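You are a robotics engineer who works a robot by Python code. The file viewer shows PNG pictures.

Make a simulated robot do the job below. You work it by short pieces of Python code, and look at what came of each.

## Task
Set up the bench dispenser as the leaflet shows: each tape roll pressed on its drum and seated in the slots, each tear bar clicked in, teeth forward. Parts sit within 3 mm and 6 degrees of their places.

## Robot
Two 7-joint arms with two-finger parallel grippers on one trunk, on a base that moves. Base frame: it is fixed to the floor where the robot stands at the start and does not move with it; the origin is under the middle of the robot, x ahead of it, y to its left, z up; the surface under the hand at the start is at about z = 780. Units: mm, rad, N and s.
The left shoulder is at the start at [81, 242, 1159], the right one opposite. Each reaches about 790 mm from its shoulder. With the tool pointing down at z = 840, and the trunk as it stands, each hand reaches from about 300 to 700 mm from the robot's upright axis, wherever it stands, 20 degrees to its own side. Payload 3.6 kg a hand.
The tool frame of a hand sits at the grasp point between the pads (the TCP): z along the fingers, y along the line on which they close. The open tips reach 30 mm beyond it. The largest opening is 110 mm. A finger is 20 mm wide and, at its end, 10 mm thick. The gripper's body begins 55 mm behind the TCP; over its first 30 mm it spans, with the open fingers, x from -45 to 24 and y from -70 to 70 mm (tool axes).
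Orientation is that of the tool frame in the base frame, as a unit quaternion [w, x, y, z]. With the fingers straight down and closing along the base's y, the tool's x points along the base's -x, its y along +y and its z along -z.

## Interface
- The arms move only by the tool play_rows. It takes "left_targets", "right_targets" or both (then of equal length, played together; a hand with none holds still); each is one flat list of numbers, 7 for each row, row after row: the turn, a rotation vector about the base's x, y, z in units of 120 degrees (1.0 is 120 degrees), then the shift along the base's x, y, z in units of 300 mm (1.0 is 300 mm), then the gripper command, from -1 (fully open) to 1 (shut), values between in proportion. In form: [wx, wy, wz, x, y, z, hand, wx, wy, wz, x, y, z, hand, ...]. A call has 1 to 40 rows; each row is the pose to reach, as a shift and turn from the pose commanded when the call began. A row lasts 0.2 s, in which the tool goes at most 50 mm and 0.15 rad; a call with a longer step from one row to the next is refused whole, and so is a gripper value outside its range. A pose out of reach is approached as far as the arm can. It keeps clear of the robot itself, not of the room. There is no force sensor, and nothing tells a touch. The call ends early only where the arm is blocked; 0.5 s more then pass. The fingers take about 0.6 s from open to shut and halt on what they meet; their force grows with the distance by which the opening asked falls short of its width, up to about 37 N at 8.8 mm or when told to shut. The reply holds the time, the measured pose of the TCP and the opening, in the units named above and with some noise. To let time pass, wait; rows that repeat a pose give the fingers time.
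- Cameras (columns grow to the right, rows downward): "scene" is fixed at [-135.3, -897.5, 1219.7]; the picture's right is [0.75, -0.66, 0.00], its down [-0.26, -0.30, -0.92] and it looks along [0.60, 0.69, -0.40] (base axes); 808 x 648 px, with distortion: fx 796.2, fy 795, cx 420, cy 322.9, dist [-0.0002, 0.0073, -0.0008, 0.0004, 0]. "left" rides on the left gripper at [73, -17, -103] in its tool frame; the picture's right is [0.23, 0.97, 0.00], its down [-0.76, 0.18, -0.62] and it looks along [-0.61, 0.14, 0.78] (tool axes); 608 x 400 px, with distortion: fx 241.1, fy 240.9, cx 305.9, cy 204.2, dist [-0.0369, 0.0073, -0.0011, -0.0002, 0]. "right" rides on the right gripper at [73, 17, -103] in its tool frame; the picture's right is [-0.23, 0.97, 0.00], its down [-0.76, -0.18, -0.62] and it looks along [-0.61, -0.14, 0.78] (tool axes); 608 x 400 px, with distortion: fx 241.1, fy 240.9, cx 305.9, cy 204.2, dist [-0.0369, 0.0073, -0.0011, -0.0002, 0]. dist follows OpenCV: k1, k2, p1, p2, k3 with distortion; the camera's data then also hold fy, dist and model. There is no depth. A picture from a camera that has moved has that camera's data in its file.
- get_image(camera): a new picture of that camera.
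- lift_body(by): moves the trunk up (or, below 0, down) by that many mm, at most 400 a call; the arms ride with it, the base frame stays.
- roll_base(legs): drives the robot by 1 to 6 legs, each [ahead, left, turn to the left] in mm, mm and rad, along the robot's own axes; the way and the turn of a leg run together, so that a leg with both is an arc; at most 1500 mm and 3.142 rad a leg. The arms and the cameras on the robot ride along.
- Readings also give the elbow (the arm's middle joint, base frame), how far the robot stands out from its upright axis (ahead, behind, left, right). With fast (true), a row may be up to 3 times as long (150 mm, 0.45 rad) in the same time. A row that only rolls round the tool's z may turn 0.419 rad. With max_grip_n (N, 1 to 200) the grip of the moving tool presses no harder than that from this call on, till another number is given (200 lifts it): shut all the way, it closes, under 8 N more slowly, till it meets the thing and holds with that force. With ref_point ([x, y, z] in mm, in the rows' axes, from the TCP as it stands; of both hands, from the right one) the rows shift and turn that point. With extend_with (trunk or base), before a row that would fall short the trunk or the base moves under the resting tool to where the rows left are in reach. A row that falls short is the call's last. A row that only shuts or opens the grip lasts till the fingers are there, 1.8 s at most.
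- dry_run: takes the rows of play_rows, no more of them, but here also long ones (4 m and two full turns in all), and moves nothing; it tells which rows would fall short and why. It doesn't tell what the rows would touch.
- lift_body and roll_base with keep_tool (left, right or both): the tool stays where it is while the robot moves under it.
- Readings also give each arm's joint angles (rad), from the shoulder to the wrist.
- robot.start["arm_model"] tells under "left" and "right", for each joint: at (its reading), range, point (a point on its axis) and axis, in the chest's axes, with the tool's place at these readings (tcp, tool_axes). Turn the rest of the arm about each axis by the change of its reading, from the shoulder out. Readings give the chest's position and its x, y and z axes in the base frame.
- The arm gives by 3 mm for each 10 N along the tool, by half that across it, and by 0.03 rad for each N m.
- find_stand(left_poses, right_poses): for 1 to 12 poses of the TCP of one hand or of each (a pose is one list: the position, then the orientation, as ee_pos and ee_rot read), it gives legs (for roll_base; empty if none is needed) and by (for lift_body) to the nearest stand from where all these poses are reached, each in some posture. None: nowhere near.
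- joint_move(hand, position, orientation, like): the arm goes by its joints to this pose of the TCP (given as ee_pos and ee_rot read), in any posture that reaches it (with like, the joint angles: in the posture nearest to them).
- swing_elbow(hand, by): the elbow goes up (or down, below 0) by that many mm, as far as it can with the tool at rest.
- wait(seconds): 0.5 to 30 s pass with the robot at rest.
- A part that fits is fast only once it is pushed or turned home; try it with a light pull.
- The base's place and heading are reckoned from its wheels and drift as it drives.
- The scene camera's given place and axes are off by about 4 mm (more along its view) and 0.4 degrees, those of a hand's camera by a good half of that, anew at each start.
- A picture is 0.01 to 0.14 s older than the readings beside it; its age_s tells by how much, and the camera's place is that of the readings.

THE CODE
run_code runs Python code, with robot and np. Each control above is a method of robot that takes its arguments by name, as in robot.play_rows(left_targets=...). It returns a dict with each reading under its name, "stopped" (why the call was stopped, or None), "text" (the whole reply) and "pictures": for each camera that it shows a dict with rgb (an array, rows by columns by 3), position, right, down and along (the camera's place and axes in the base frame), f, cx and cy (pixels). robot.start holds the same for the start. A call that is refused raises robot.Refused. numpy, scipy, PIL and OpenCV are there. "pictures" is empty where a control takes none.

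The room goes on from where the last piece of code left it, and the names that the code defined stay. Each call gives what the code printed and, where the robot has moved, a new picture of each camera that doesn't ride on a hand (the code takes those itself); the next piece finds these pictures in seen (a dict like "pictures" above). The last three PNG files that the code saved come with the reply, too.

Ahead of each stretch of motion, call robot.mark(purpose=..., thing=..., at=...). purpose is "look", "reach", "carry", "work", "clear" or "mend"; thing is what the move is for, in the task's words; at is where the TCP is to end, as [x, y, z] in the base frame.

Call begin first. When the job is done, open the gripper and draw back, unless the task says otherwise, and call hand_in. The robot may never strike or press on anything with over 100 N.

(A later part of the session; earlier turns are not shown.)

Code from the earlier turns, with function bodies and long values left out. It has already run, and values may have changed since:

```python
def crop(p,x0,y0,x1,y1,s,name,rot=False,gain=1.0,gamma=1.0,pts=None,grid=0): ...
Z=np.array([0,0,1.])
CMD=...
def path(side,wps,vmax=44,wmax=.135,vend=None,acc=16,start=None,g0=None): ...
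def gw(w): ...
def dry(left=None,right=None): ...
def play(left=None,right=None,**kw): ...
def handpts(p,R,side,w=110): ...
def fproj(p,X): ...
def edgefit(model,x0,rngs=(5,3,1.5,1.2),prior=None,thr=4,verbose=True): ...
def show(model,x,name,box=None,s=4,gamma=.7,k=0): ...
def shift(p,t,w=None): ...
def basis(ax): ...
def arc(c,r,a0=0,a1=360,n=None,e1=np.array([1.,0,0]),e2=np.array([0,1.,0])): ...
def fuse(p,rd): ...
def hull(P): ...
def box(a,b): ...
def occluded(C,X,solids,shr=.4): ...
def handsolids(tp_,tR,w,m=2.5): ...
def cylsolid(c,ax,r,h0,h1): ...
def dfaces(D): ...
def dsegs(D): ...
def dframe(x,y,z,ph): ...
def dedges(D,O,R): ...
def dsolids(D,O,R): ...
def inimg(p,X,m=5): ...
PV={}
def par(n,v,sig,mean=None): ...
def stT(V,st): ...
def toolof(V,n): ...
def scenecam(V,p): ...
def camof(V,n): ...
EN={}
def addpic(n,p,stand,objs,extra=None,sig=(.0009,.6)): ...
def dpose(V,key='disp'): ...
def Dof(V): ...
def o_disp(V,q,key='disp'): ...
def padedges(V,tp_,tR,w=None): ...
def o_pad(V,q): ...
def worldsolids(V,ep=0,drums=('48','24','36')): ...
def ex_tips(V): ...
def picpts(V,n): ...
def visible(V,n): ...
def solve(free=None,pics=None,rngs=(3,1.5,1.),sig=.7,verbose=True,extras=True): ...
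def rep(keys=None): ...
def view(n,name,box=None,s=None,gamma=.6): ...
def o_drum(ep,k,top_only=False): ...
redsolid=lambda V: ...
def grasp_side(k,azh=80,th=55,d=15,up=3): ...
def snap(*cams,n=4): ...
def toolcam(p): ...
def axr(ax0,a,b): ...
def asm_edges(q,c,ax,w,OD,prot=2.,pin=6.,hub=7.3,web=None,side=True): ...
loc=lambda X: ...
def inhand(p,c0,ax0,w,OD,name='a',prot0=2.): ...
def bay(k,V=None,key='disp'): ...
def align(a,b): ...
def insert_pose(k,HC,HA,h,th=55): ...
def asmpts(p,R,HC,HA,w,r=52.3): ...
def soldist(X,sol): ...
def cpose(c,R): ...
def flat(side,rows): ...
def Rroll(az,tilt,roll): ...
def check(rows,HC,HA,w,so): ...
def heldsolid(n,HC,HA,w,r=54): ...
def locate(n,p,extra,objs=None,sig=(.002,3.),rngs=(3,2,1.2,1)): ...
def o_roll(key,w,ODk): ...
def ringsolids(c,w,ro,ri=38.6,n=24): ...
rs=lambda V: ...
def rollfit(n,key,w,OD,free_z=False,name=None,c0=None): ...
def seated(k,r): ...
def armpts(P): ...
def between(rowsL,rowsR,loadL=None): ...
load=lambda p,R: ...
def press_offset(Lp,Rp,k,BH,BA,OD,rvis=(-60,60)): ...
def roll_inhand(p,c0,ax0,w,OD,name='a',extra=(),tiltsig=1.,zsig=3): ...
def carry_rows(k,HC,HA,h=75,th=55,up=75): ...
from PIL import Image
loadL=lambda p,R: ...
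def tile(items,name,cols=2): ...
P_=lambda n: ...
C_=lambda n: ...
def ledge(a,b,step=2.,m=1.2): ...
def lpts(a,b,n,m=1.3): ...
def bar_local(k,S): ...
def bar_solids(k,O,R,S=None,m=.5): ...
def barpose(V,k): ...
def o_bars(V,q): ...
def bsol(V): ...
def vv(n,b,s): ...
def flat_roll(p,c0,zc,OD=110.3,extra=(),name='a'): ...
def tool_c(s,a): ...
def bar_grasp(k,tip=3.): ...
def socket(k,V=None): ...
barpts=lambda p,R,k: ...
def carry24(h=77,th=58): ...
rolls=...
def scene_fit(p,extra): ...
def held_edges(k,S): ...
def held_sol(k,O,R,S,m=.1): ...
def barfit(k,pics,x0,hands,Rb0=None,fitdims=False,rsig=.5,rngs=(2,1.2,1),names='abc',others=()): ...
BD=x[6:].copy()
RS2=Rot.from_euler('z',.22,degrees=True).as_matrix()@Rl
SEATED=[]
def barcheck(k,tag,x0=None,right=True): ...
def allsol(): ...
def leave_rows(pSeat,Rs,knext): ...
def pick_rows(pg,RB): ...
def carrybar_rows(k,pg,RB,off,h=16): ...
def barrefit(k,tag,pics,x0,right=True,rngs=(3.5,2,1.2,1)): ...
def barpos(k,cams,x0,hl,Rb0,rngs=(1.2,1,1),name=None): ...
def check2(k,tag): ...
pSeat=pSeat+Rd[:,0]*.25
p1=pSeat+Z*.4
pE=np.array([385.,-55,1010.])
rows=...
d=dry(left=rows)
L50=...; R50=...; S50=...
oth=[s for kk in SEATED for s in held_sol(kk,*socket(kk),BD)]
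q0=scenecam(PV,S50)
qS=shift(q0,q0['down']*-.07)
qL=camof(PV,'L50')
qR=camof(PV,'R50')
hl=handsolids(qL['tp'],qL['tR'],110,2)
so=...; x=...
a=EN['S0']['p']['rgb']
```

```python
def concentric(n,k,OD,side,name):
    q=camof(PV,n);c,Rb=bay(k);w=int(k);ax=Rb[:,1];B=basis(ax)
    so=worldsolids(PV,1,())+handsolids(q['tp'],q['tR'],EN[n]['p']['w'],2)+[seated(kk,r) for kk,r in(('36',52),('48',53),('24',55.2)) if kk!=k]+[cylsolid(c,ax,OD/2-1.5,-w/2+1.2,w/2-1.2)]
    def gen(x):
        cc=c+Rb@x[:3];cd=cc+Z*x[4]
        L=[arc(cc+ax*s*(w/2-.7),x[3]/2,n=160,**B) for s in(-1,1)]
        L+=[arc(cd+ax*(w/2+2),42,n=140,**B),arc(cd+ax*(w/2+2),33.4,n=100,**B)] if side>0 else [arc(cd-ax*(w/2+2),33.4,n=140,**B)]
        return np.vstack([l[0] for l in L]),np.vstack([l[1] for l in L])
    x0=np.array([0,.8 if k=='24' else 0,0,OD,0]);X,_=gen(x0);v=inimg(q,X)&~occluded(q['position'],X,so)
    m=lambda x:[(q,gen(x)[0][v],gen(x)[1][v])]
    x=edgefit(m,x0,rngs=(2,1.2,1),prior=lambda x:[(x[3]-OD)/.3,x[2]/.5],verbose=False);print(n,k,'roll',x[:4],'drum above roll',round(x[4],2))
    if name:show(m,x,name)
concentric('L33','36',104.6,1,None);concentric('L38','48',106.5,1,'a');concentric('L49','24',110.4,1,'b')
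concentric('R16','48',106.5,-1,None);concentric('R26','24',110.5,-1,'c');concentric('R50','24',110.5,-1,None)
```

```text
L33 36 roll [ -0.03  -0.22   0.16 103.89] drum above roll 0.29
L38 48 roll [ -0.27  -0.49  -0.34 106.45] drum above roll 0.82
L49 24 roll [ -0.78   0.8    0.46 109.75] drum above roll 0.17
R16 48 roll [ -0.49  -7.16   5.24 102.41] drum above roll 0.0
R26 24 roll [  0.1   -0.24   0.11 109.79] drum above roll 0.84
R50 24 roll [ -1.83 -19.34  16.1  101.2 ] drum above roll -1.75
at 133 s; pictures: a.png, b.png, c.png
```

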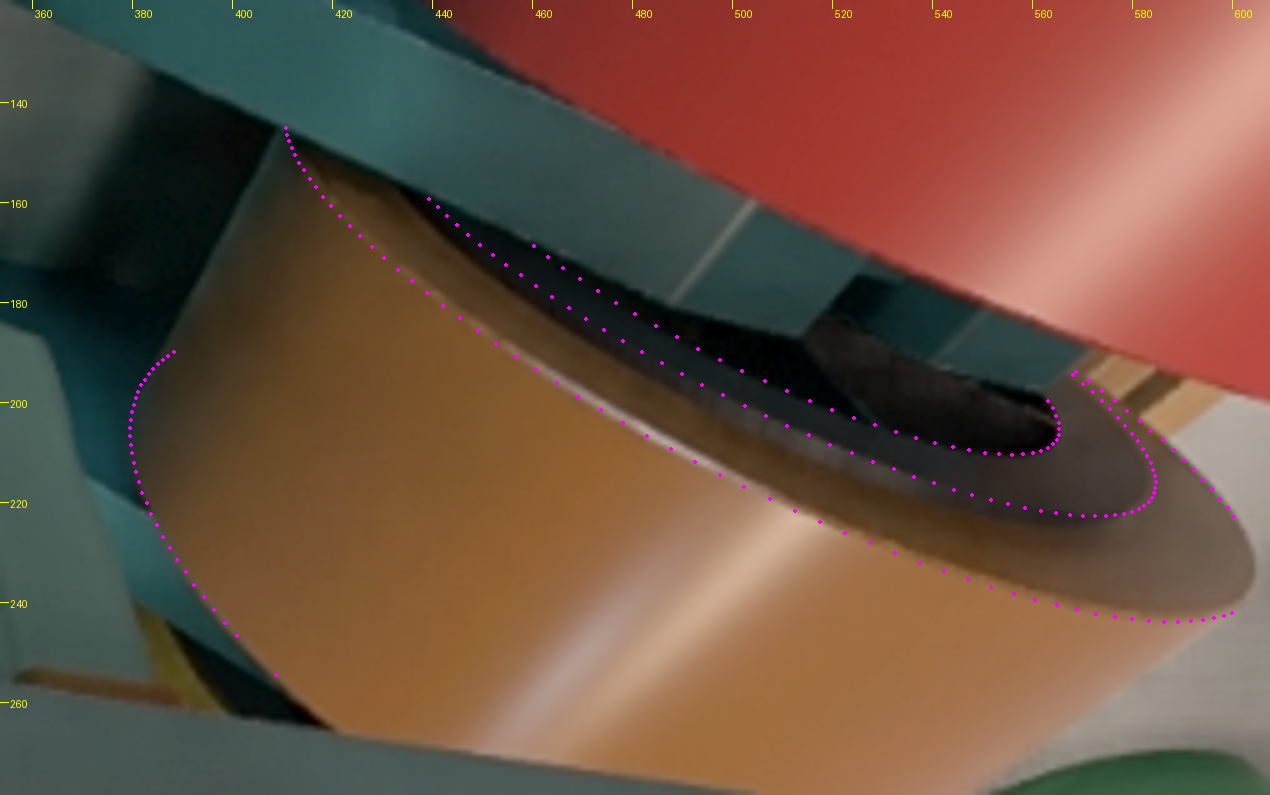

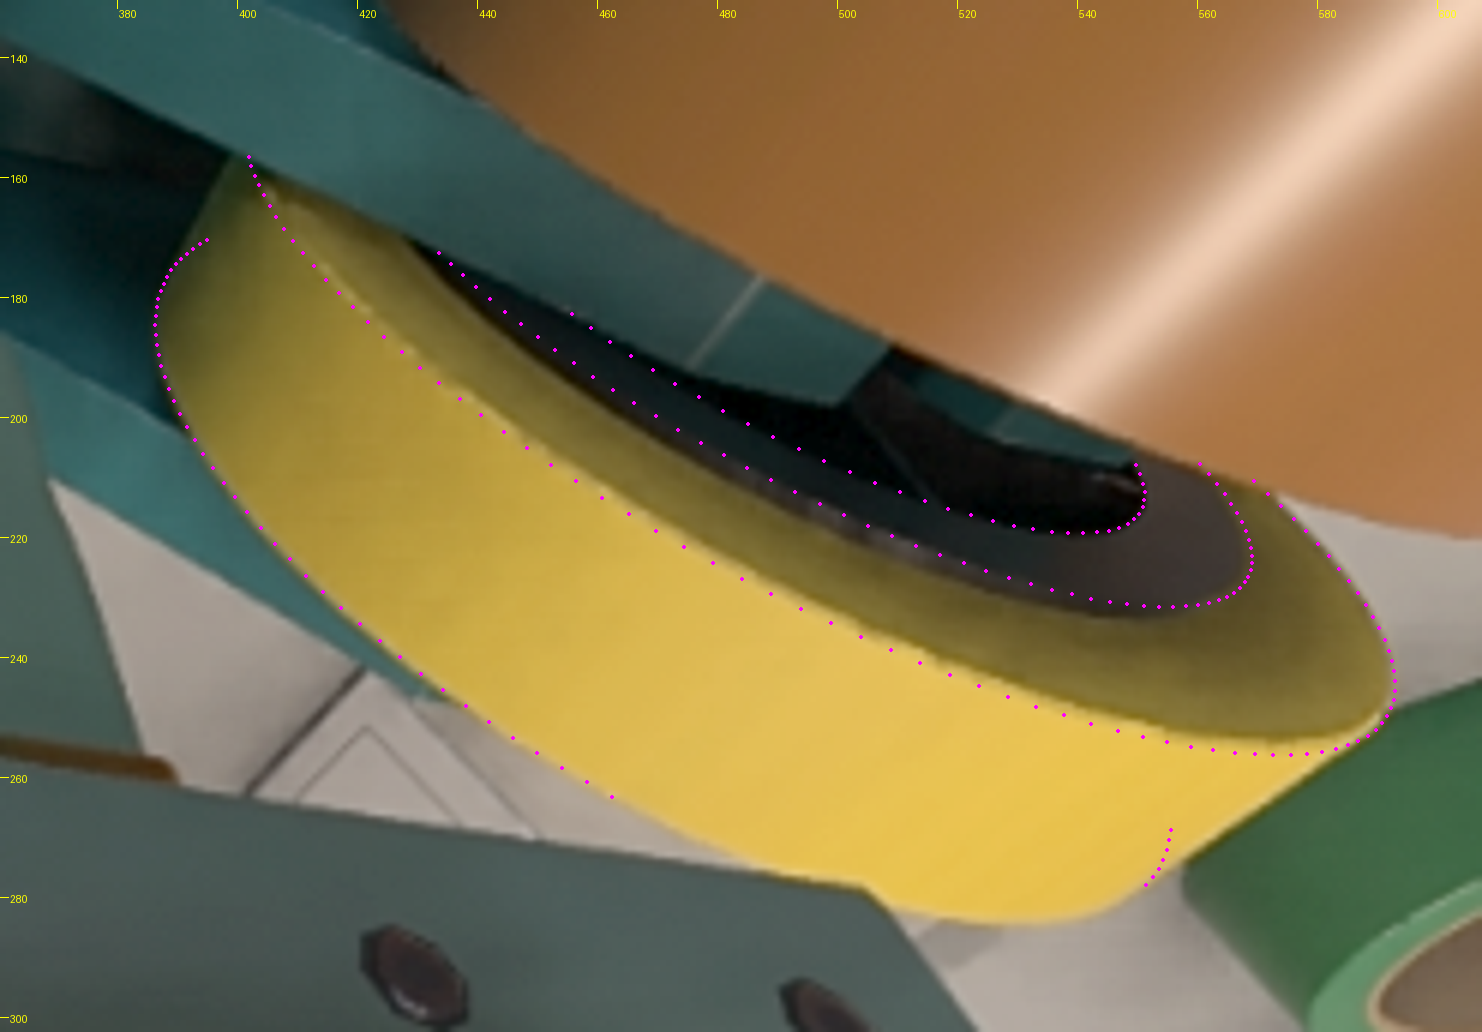

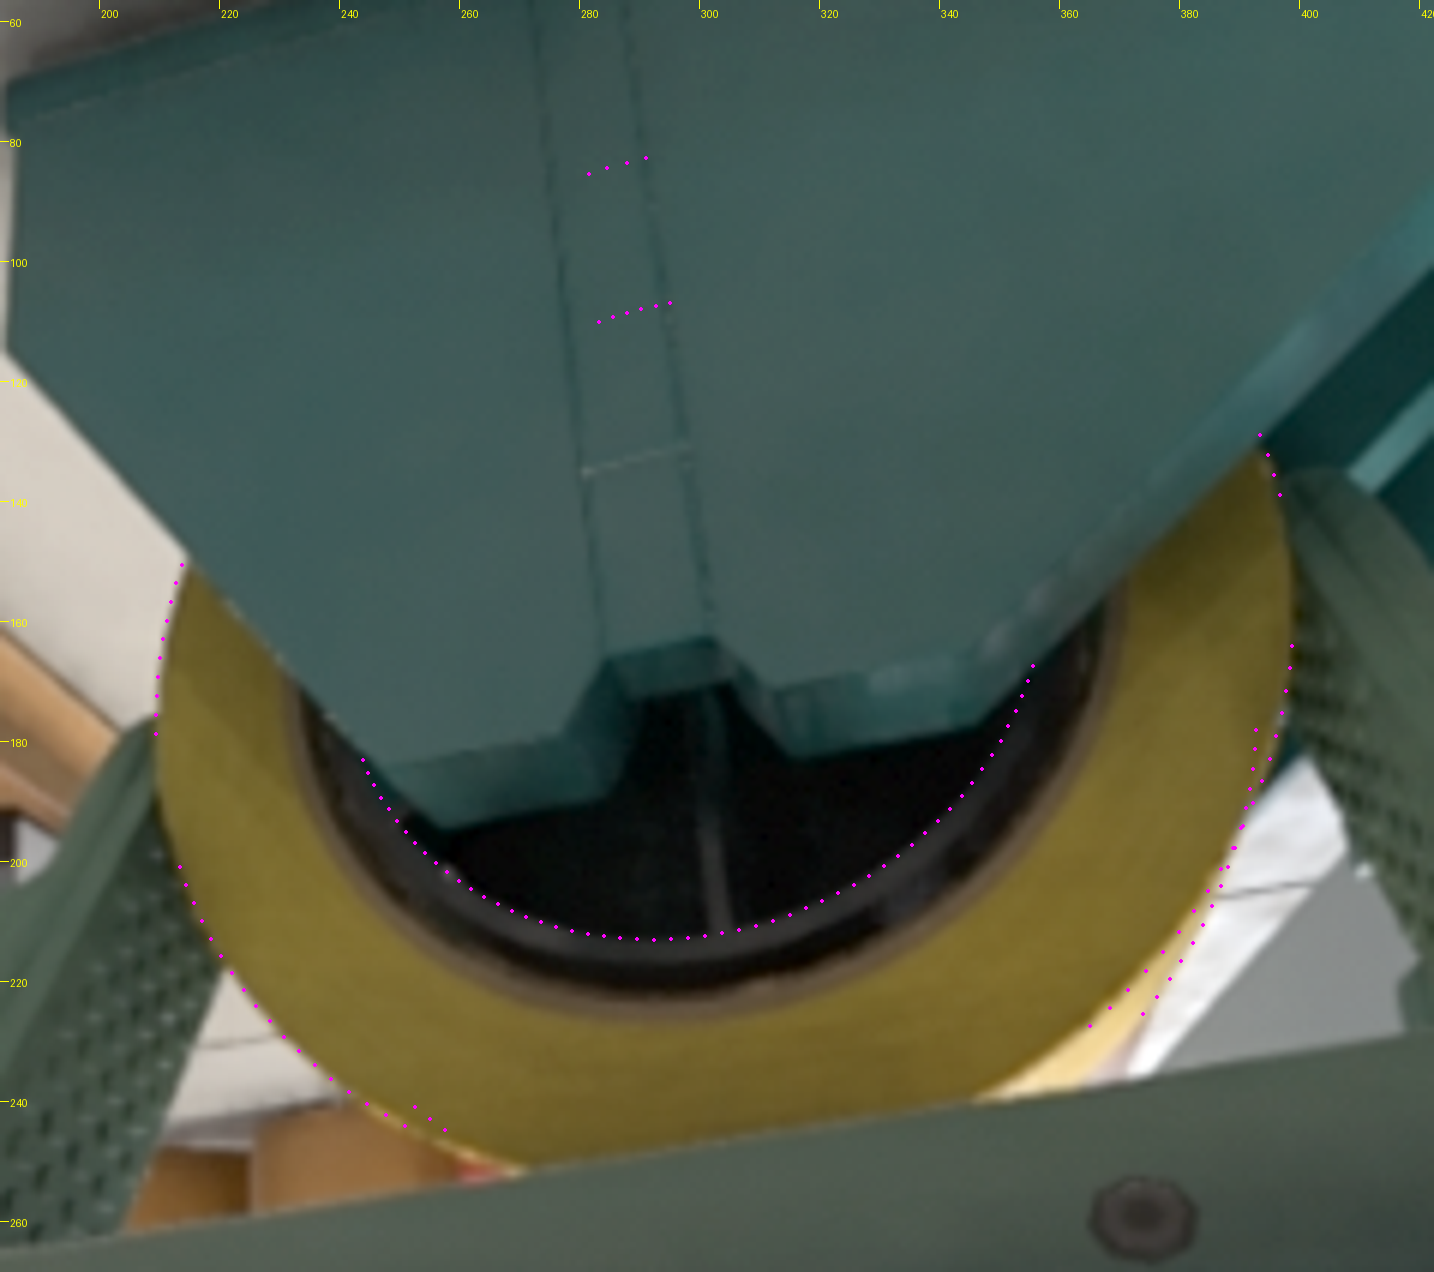

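```python
from scipy.ndimage import map_coordinates as mc
def vprof(p,u0,u1,v0,v1):
    a=p['rgb'].astype(float).sum(2)/3;V=np.arange(v0,v1,.1)
    return V,np.mean([mc(a,[V,np.full_like(V,u)],order=3) for u in np.arange(u0,u1)],0)
import matplotlib;matplotlib.use('Agg')
```

```text
Traceback (most recent call last):
  File "code112", line 5, in <module>
    import matplotlib;matplotlib.use('Agg')
    ^^^^^^^^^^^^^^^^^
ModuleNotFoundError: No module named 'matplotlib'
at 133 s; pictures: none, as the robot has not moved
```

```python
items=[]
for a,b in(('R6','R7'),('R14','R15'),('R25','R26')):
    for n in(a,b): items.append((EN[n]['p'],(250,185,350,245),7,None,.45))
tile(items,'a')
from scipy.ndimage import map_coordinates as mc
def vprof(p,u0,u1,v0,v1):
    a=p['rgb'].astype(float).sum(2)/3;V=np.arange(v0,v1,.1)
    return V,np.mean([mc(a,[V,np.full_like(V,u)],order=3) for u in np.arange(u0,u1)],0)
for a,b in(('R6','R7'),('R14','R15'),('R25','R26')):
    for n in(a,b):
        V,y=vprof(EN[n]['p'],280,292,204,238);g=np.gradient(y)*10
        i=[j for j in range(1,len(g)-1) if abs(g[j])>2.5 and abs(g[j])>=abs(g[j-1]) and abs(g[j])>=abs(g[j+1])]
        print(n,[(round(float(V[j]),1),round(float(g[j]))) for j in i])
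```

```text
R6 [(232.5, 9), (237.0, -6)]
R7 [(232.5, 5)]
R14 [(234.3, 12)]
R15 [(234.4, 8)]
R25 [(212.5, 14), (216.6, -14), (221.7, 12), (223.3, 18), (226.6, 6)]
R26 [(212.7, 9), (216.6, -8), (221.7, 11), (223.4, 16), (226.6, 5)]
at 133 s; pictures: a.png
```

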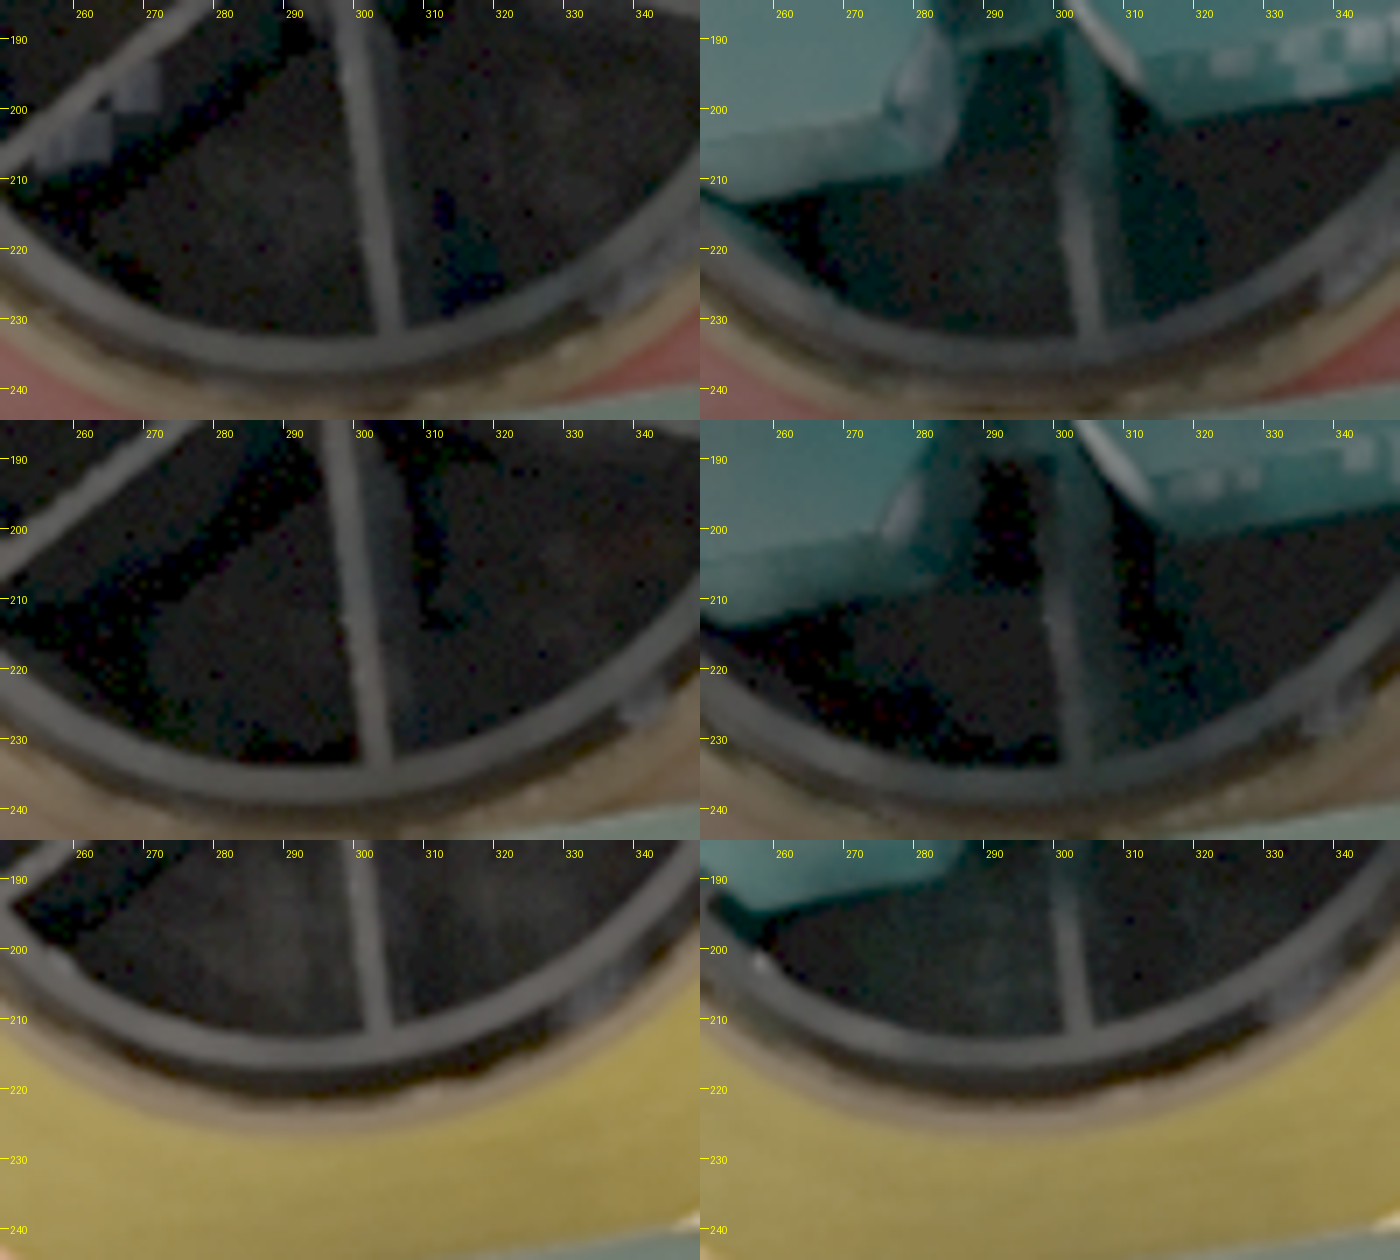

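Request:
hand_in()

```text
Handed in.
```

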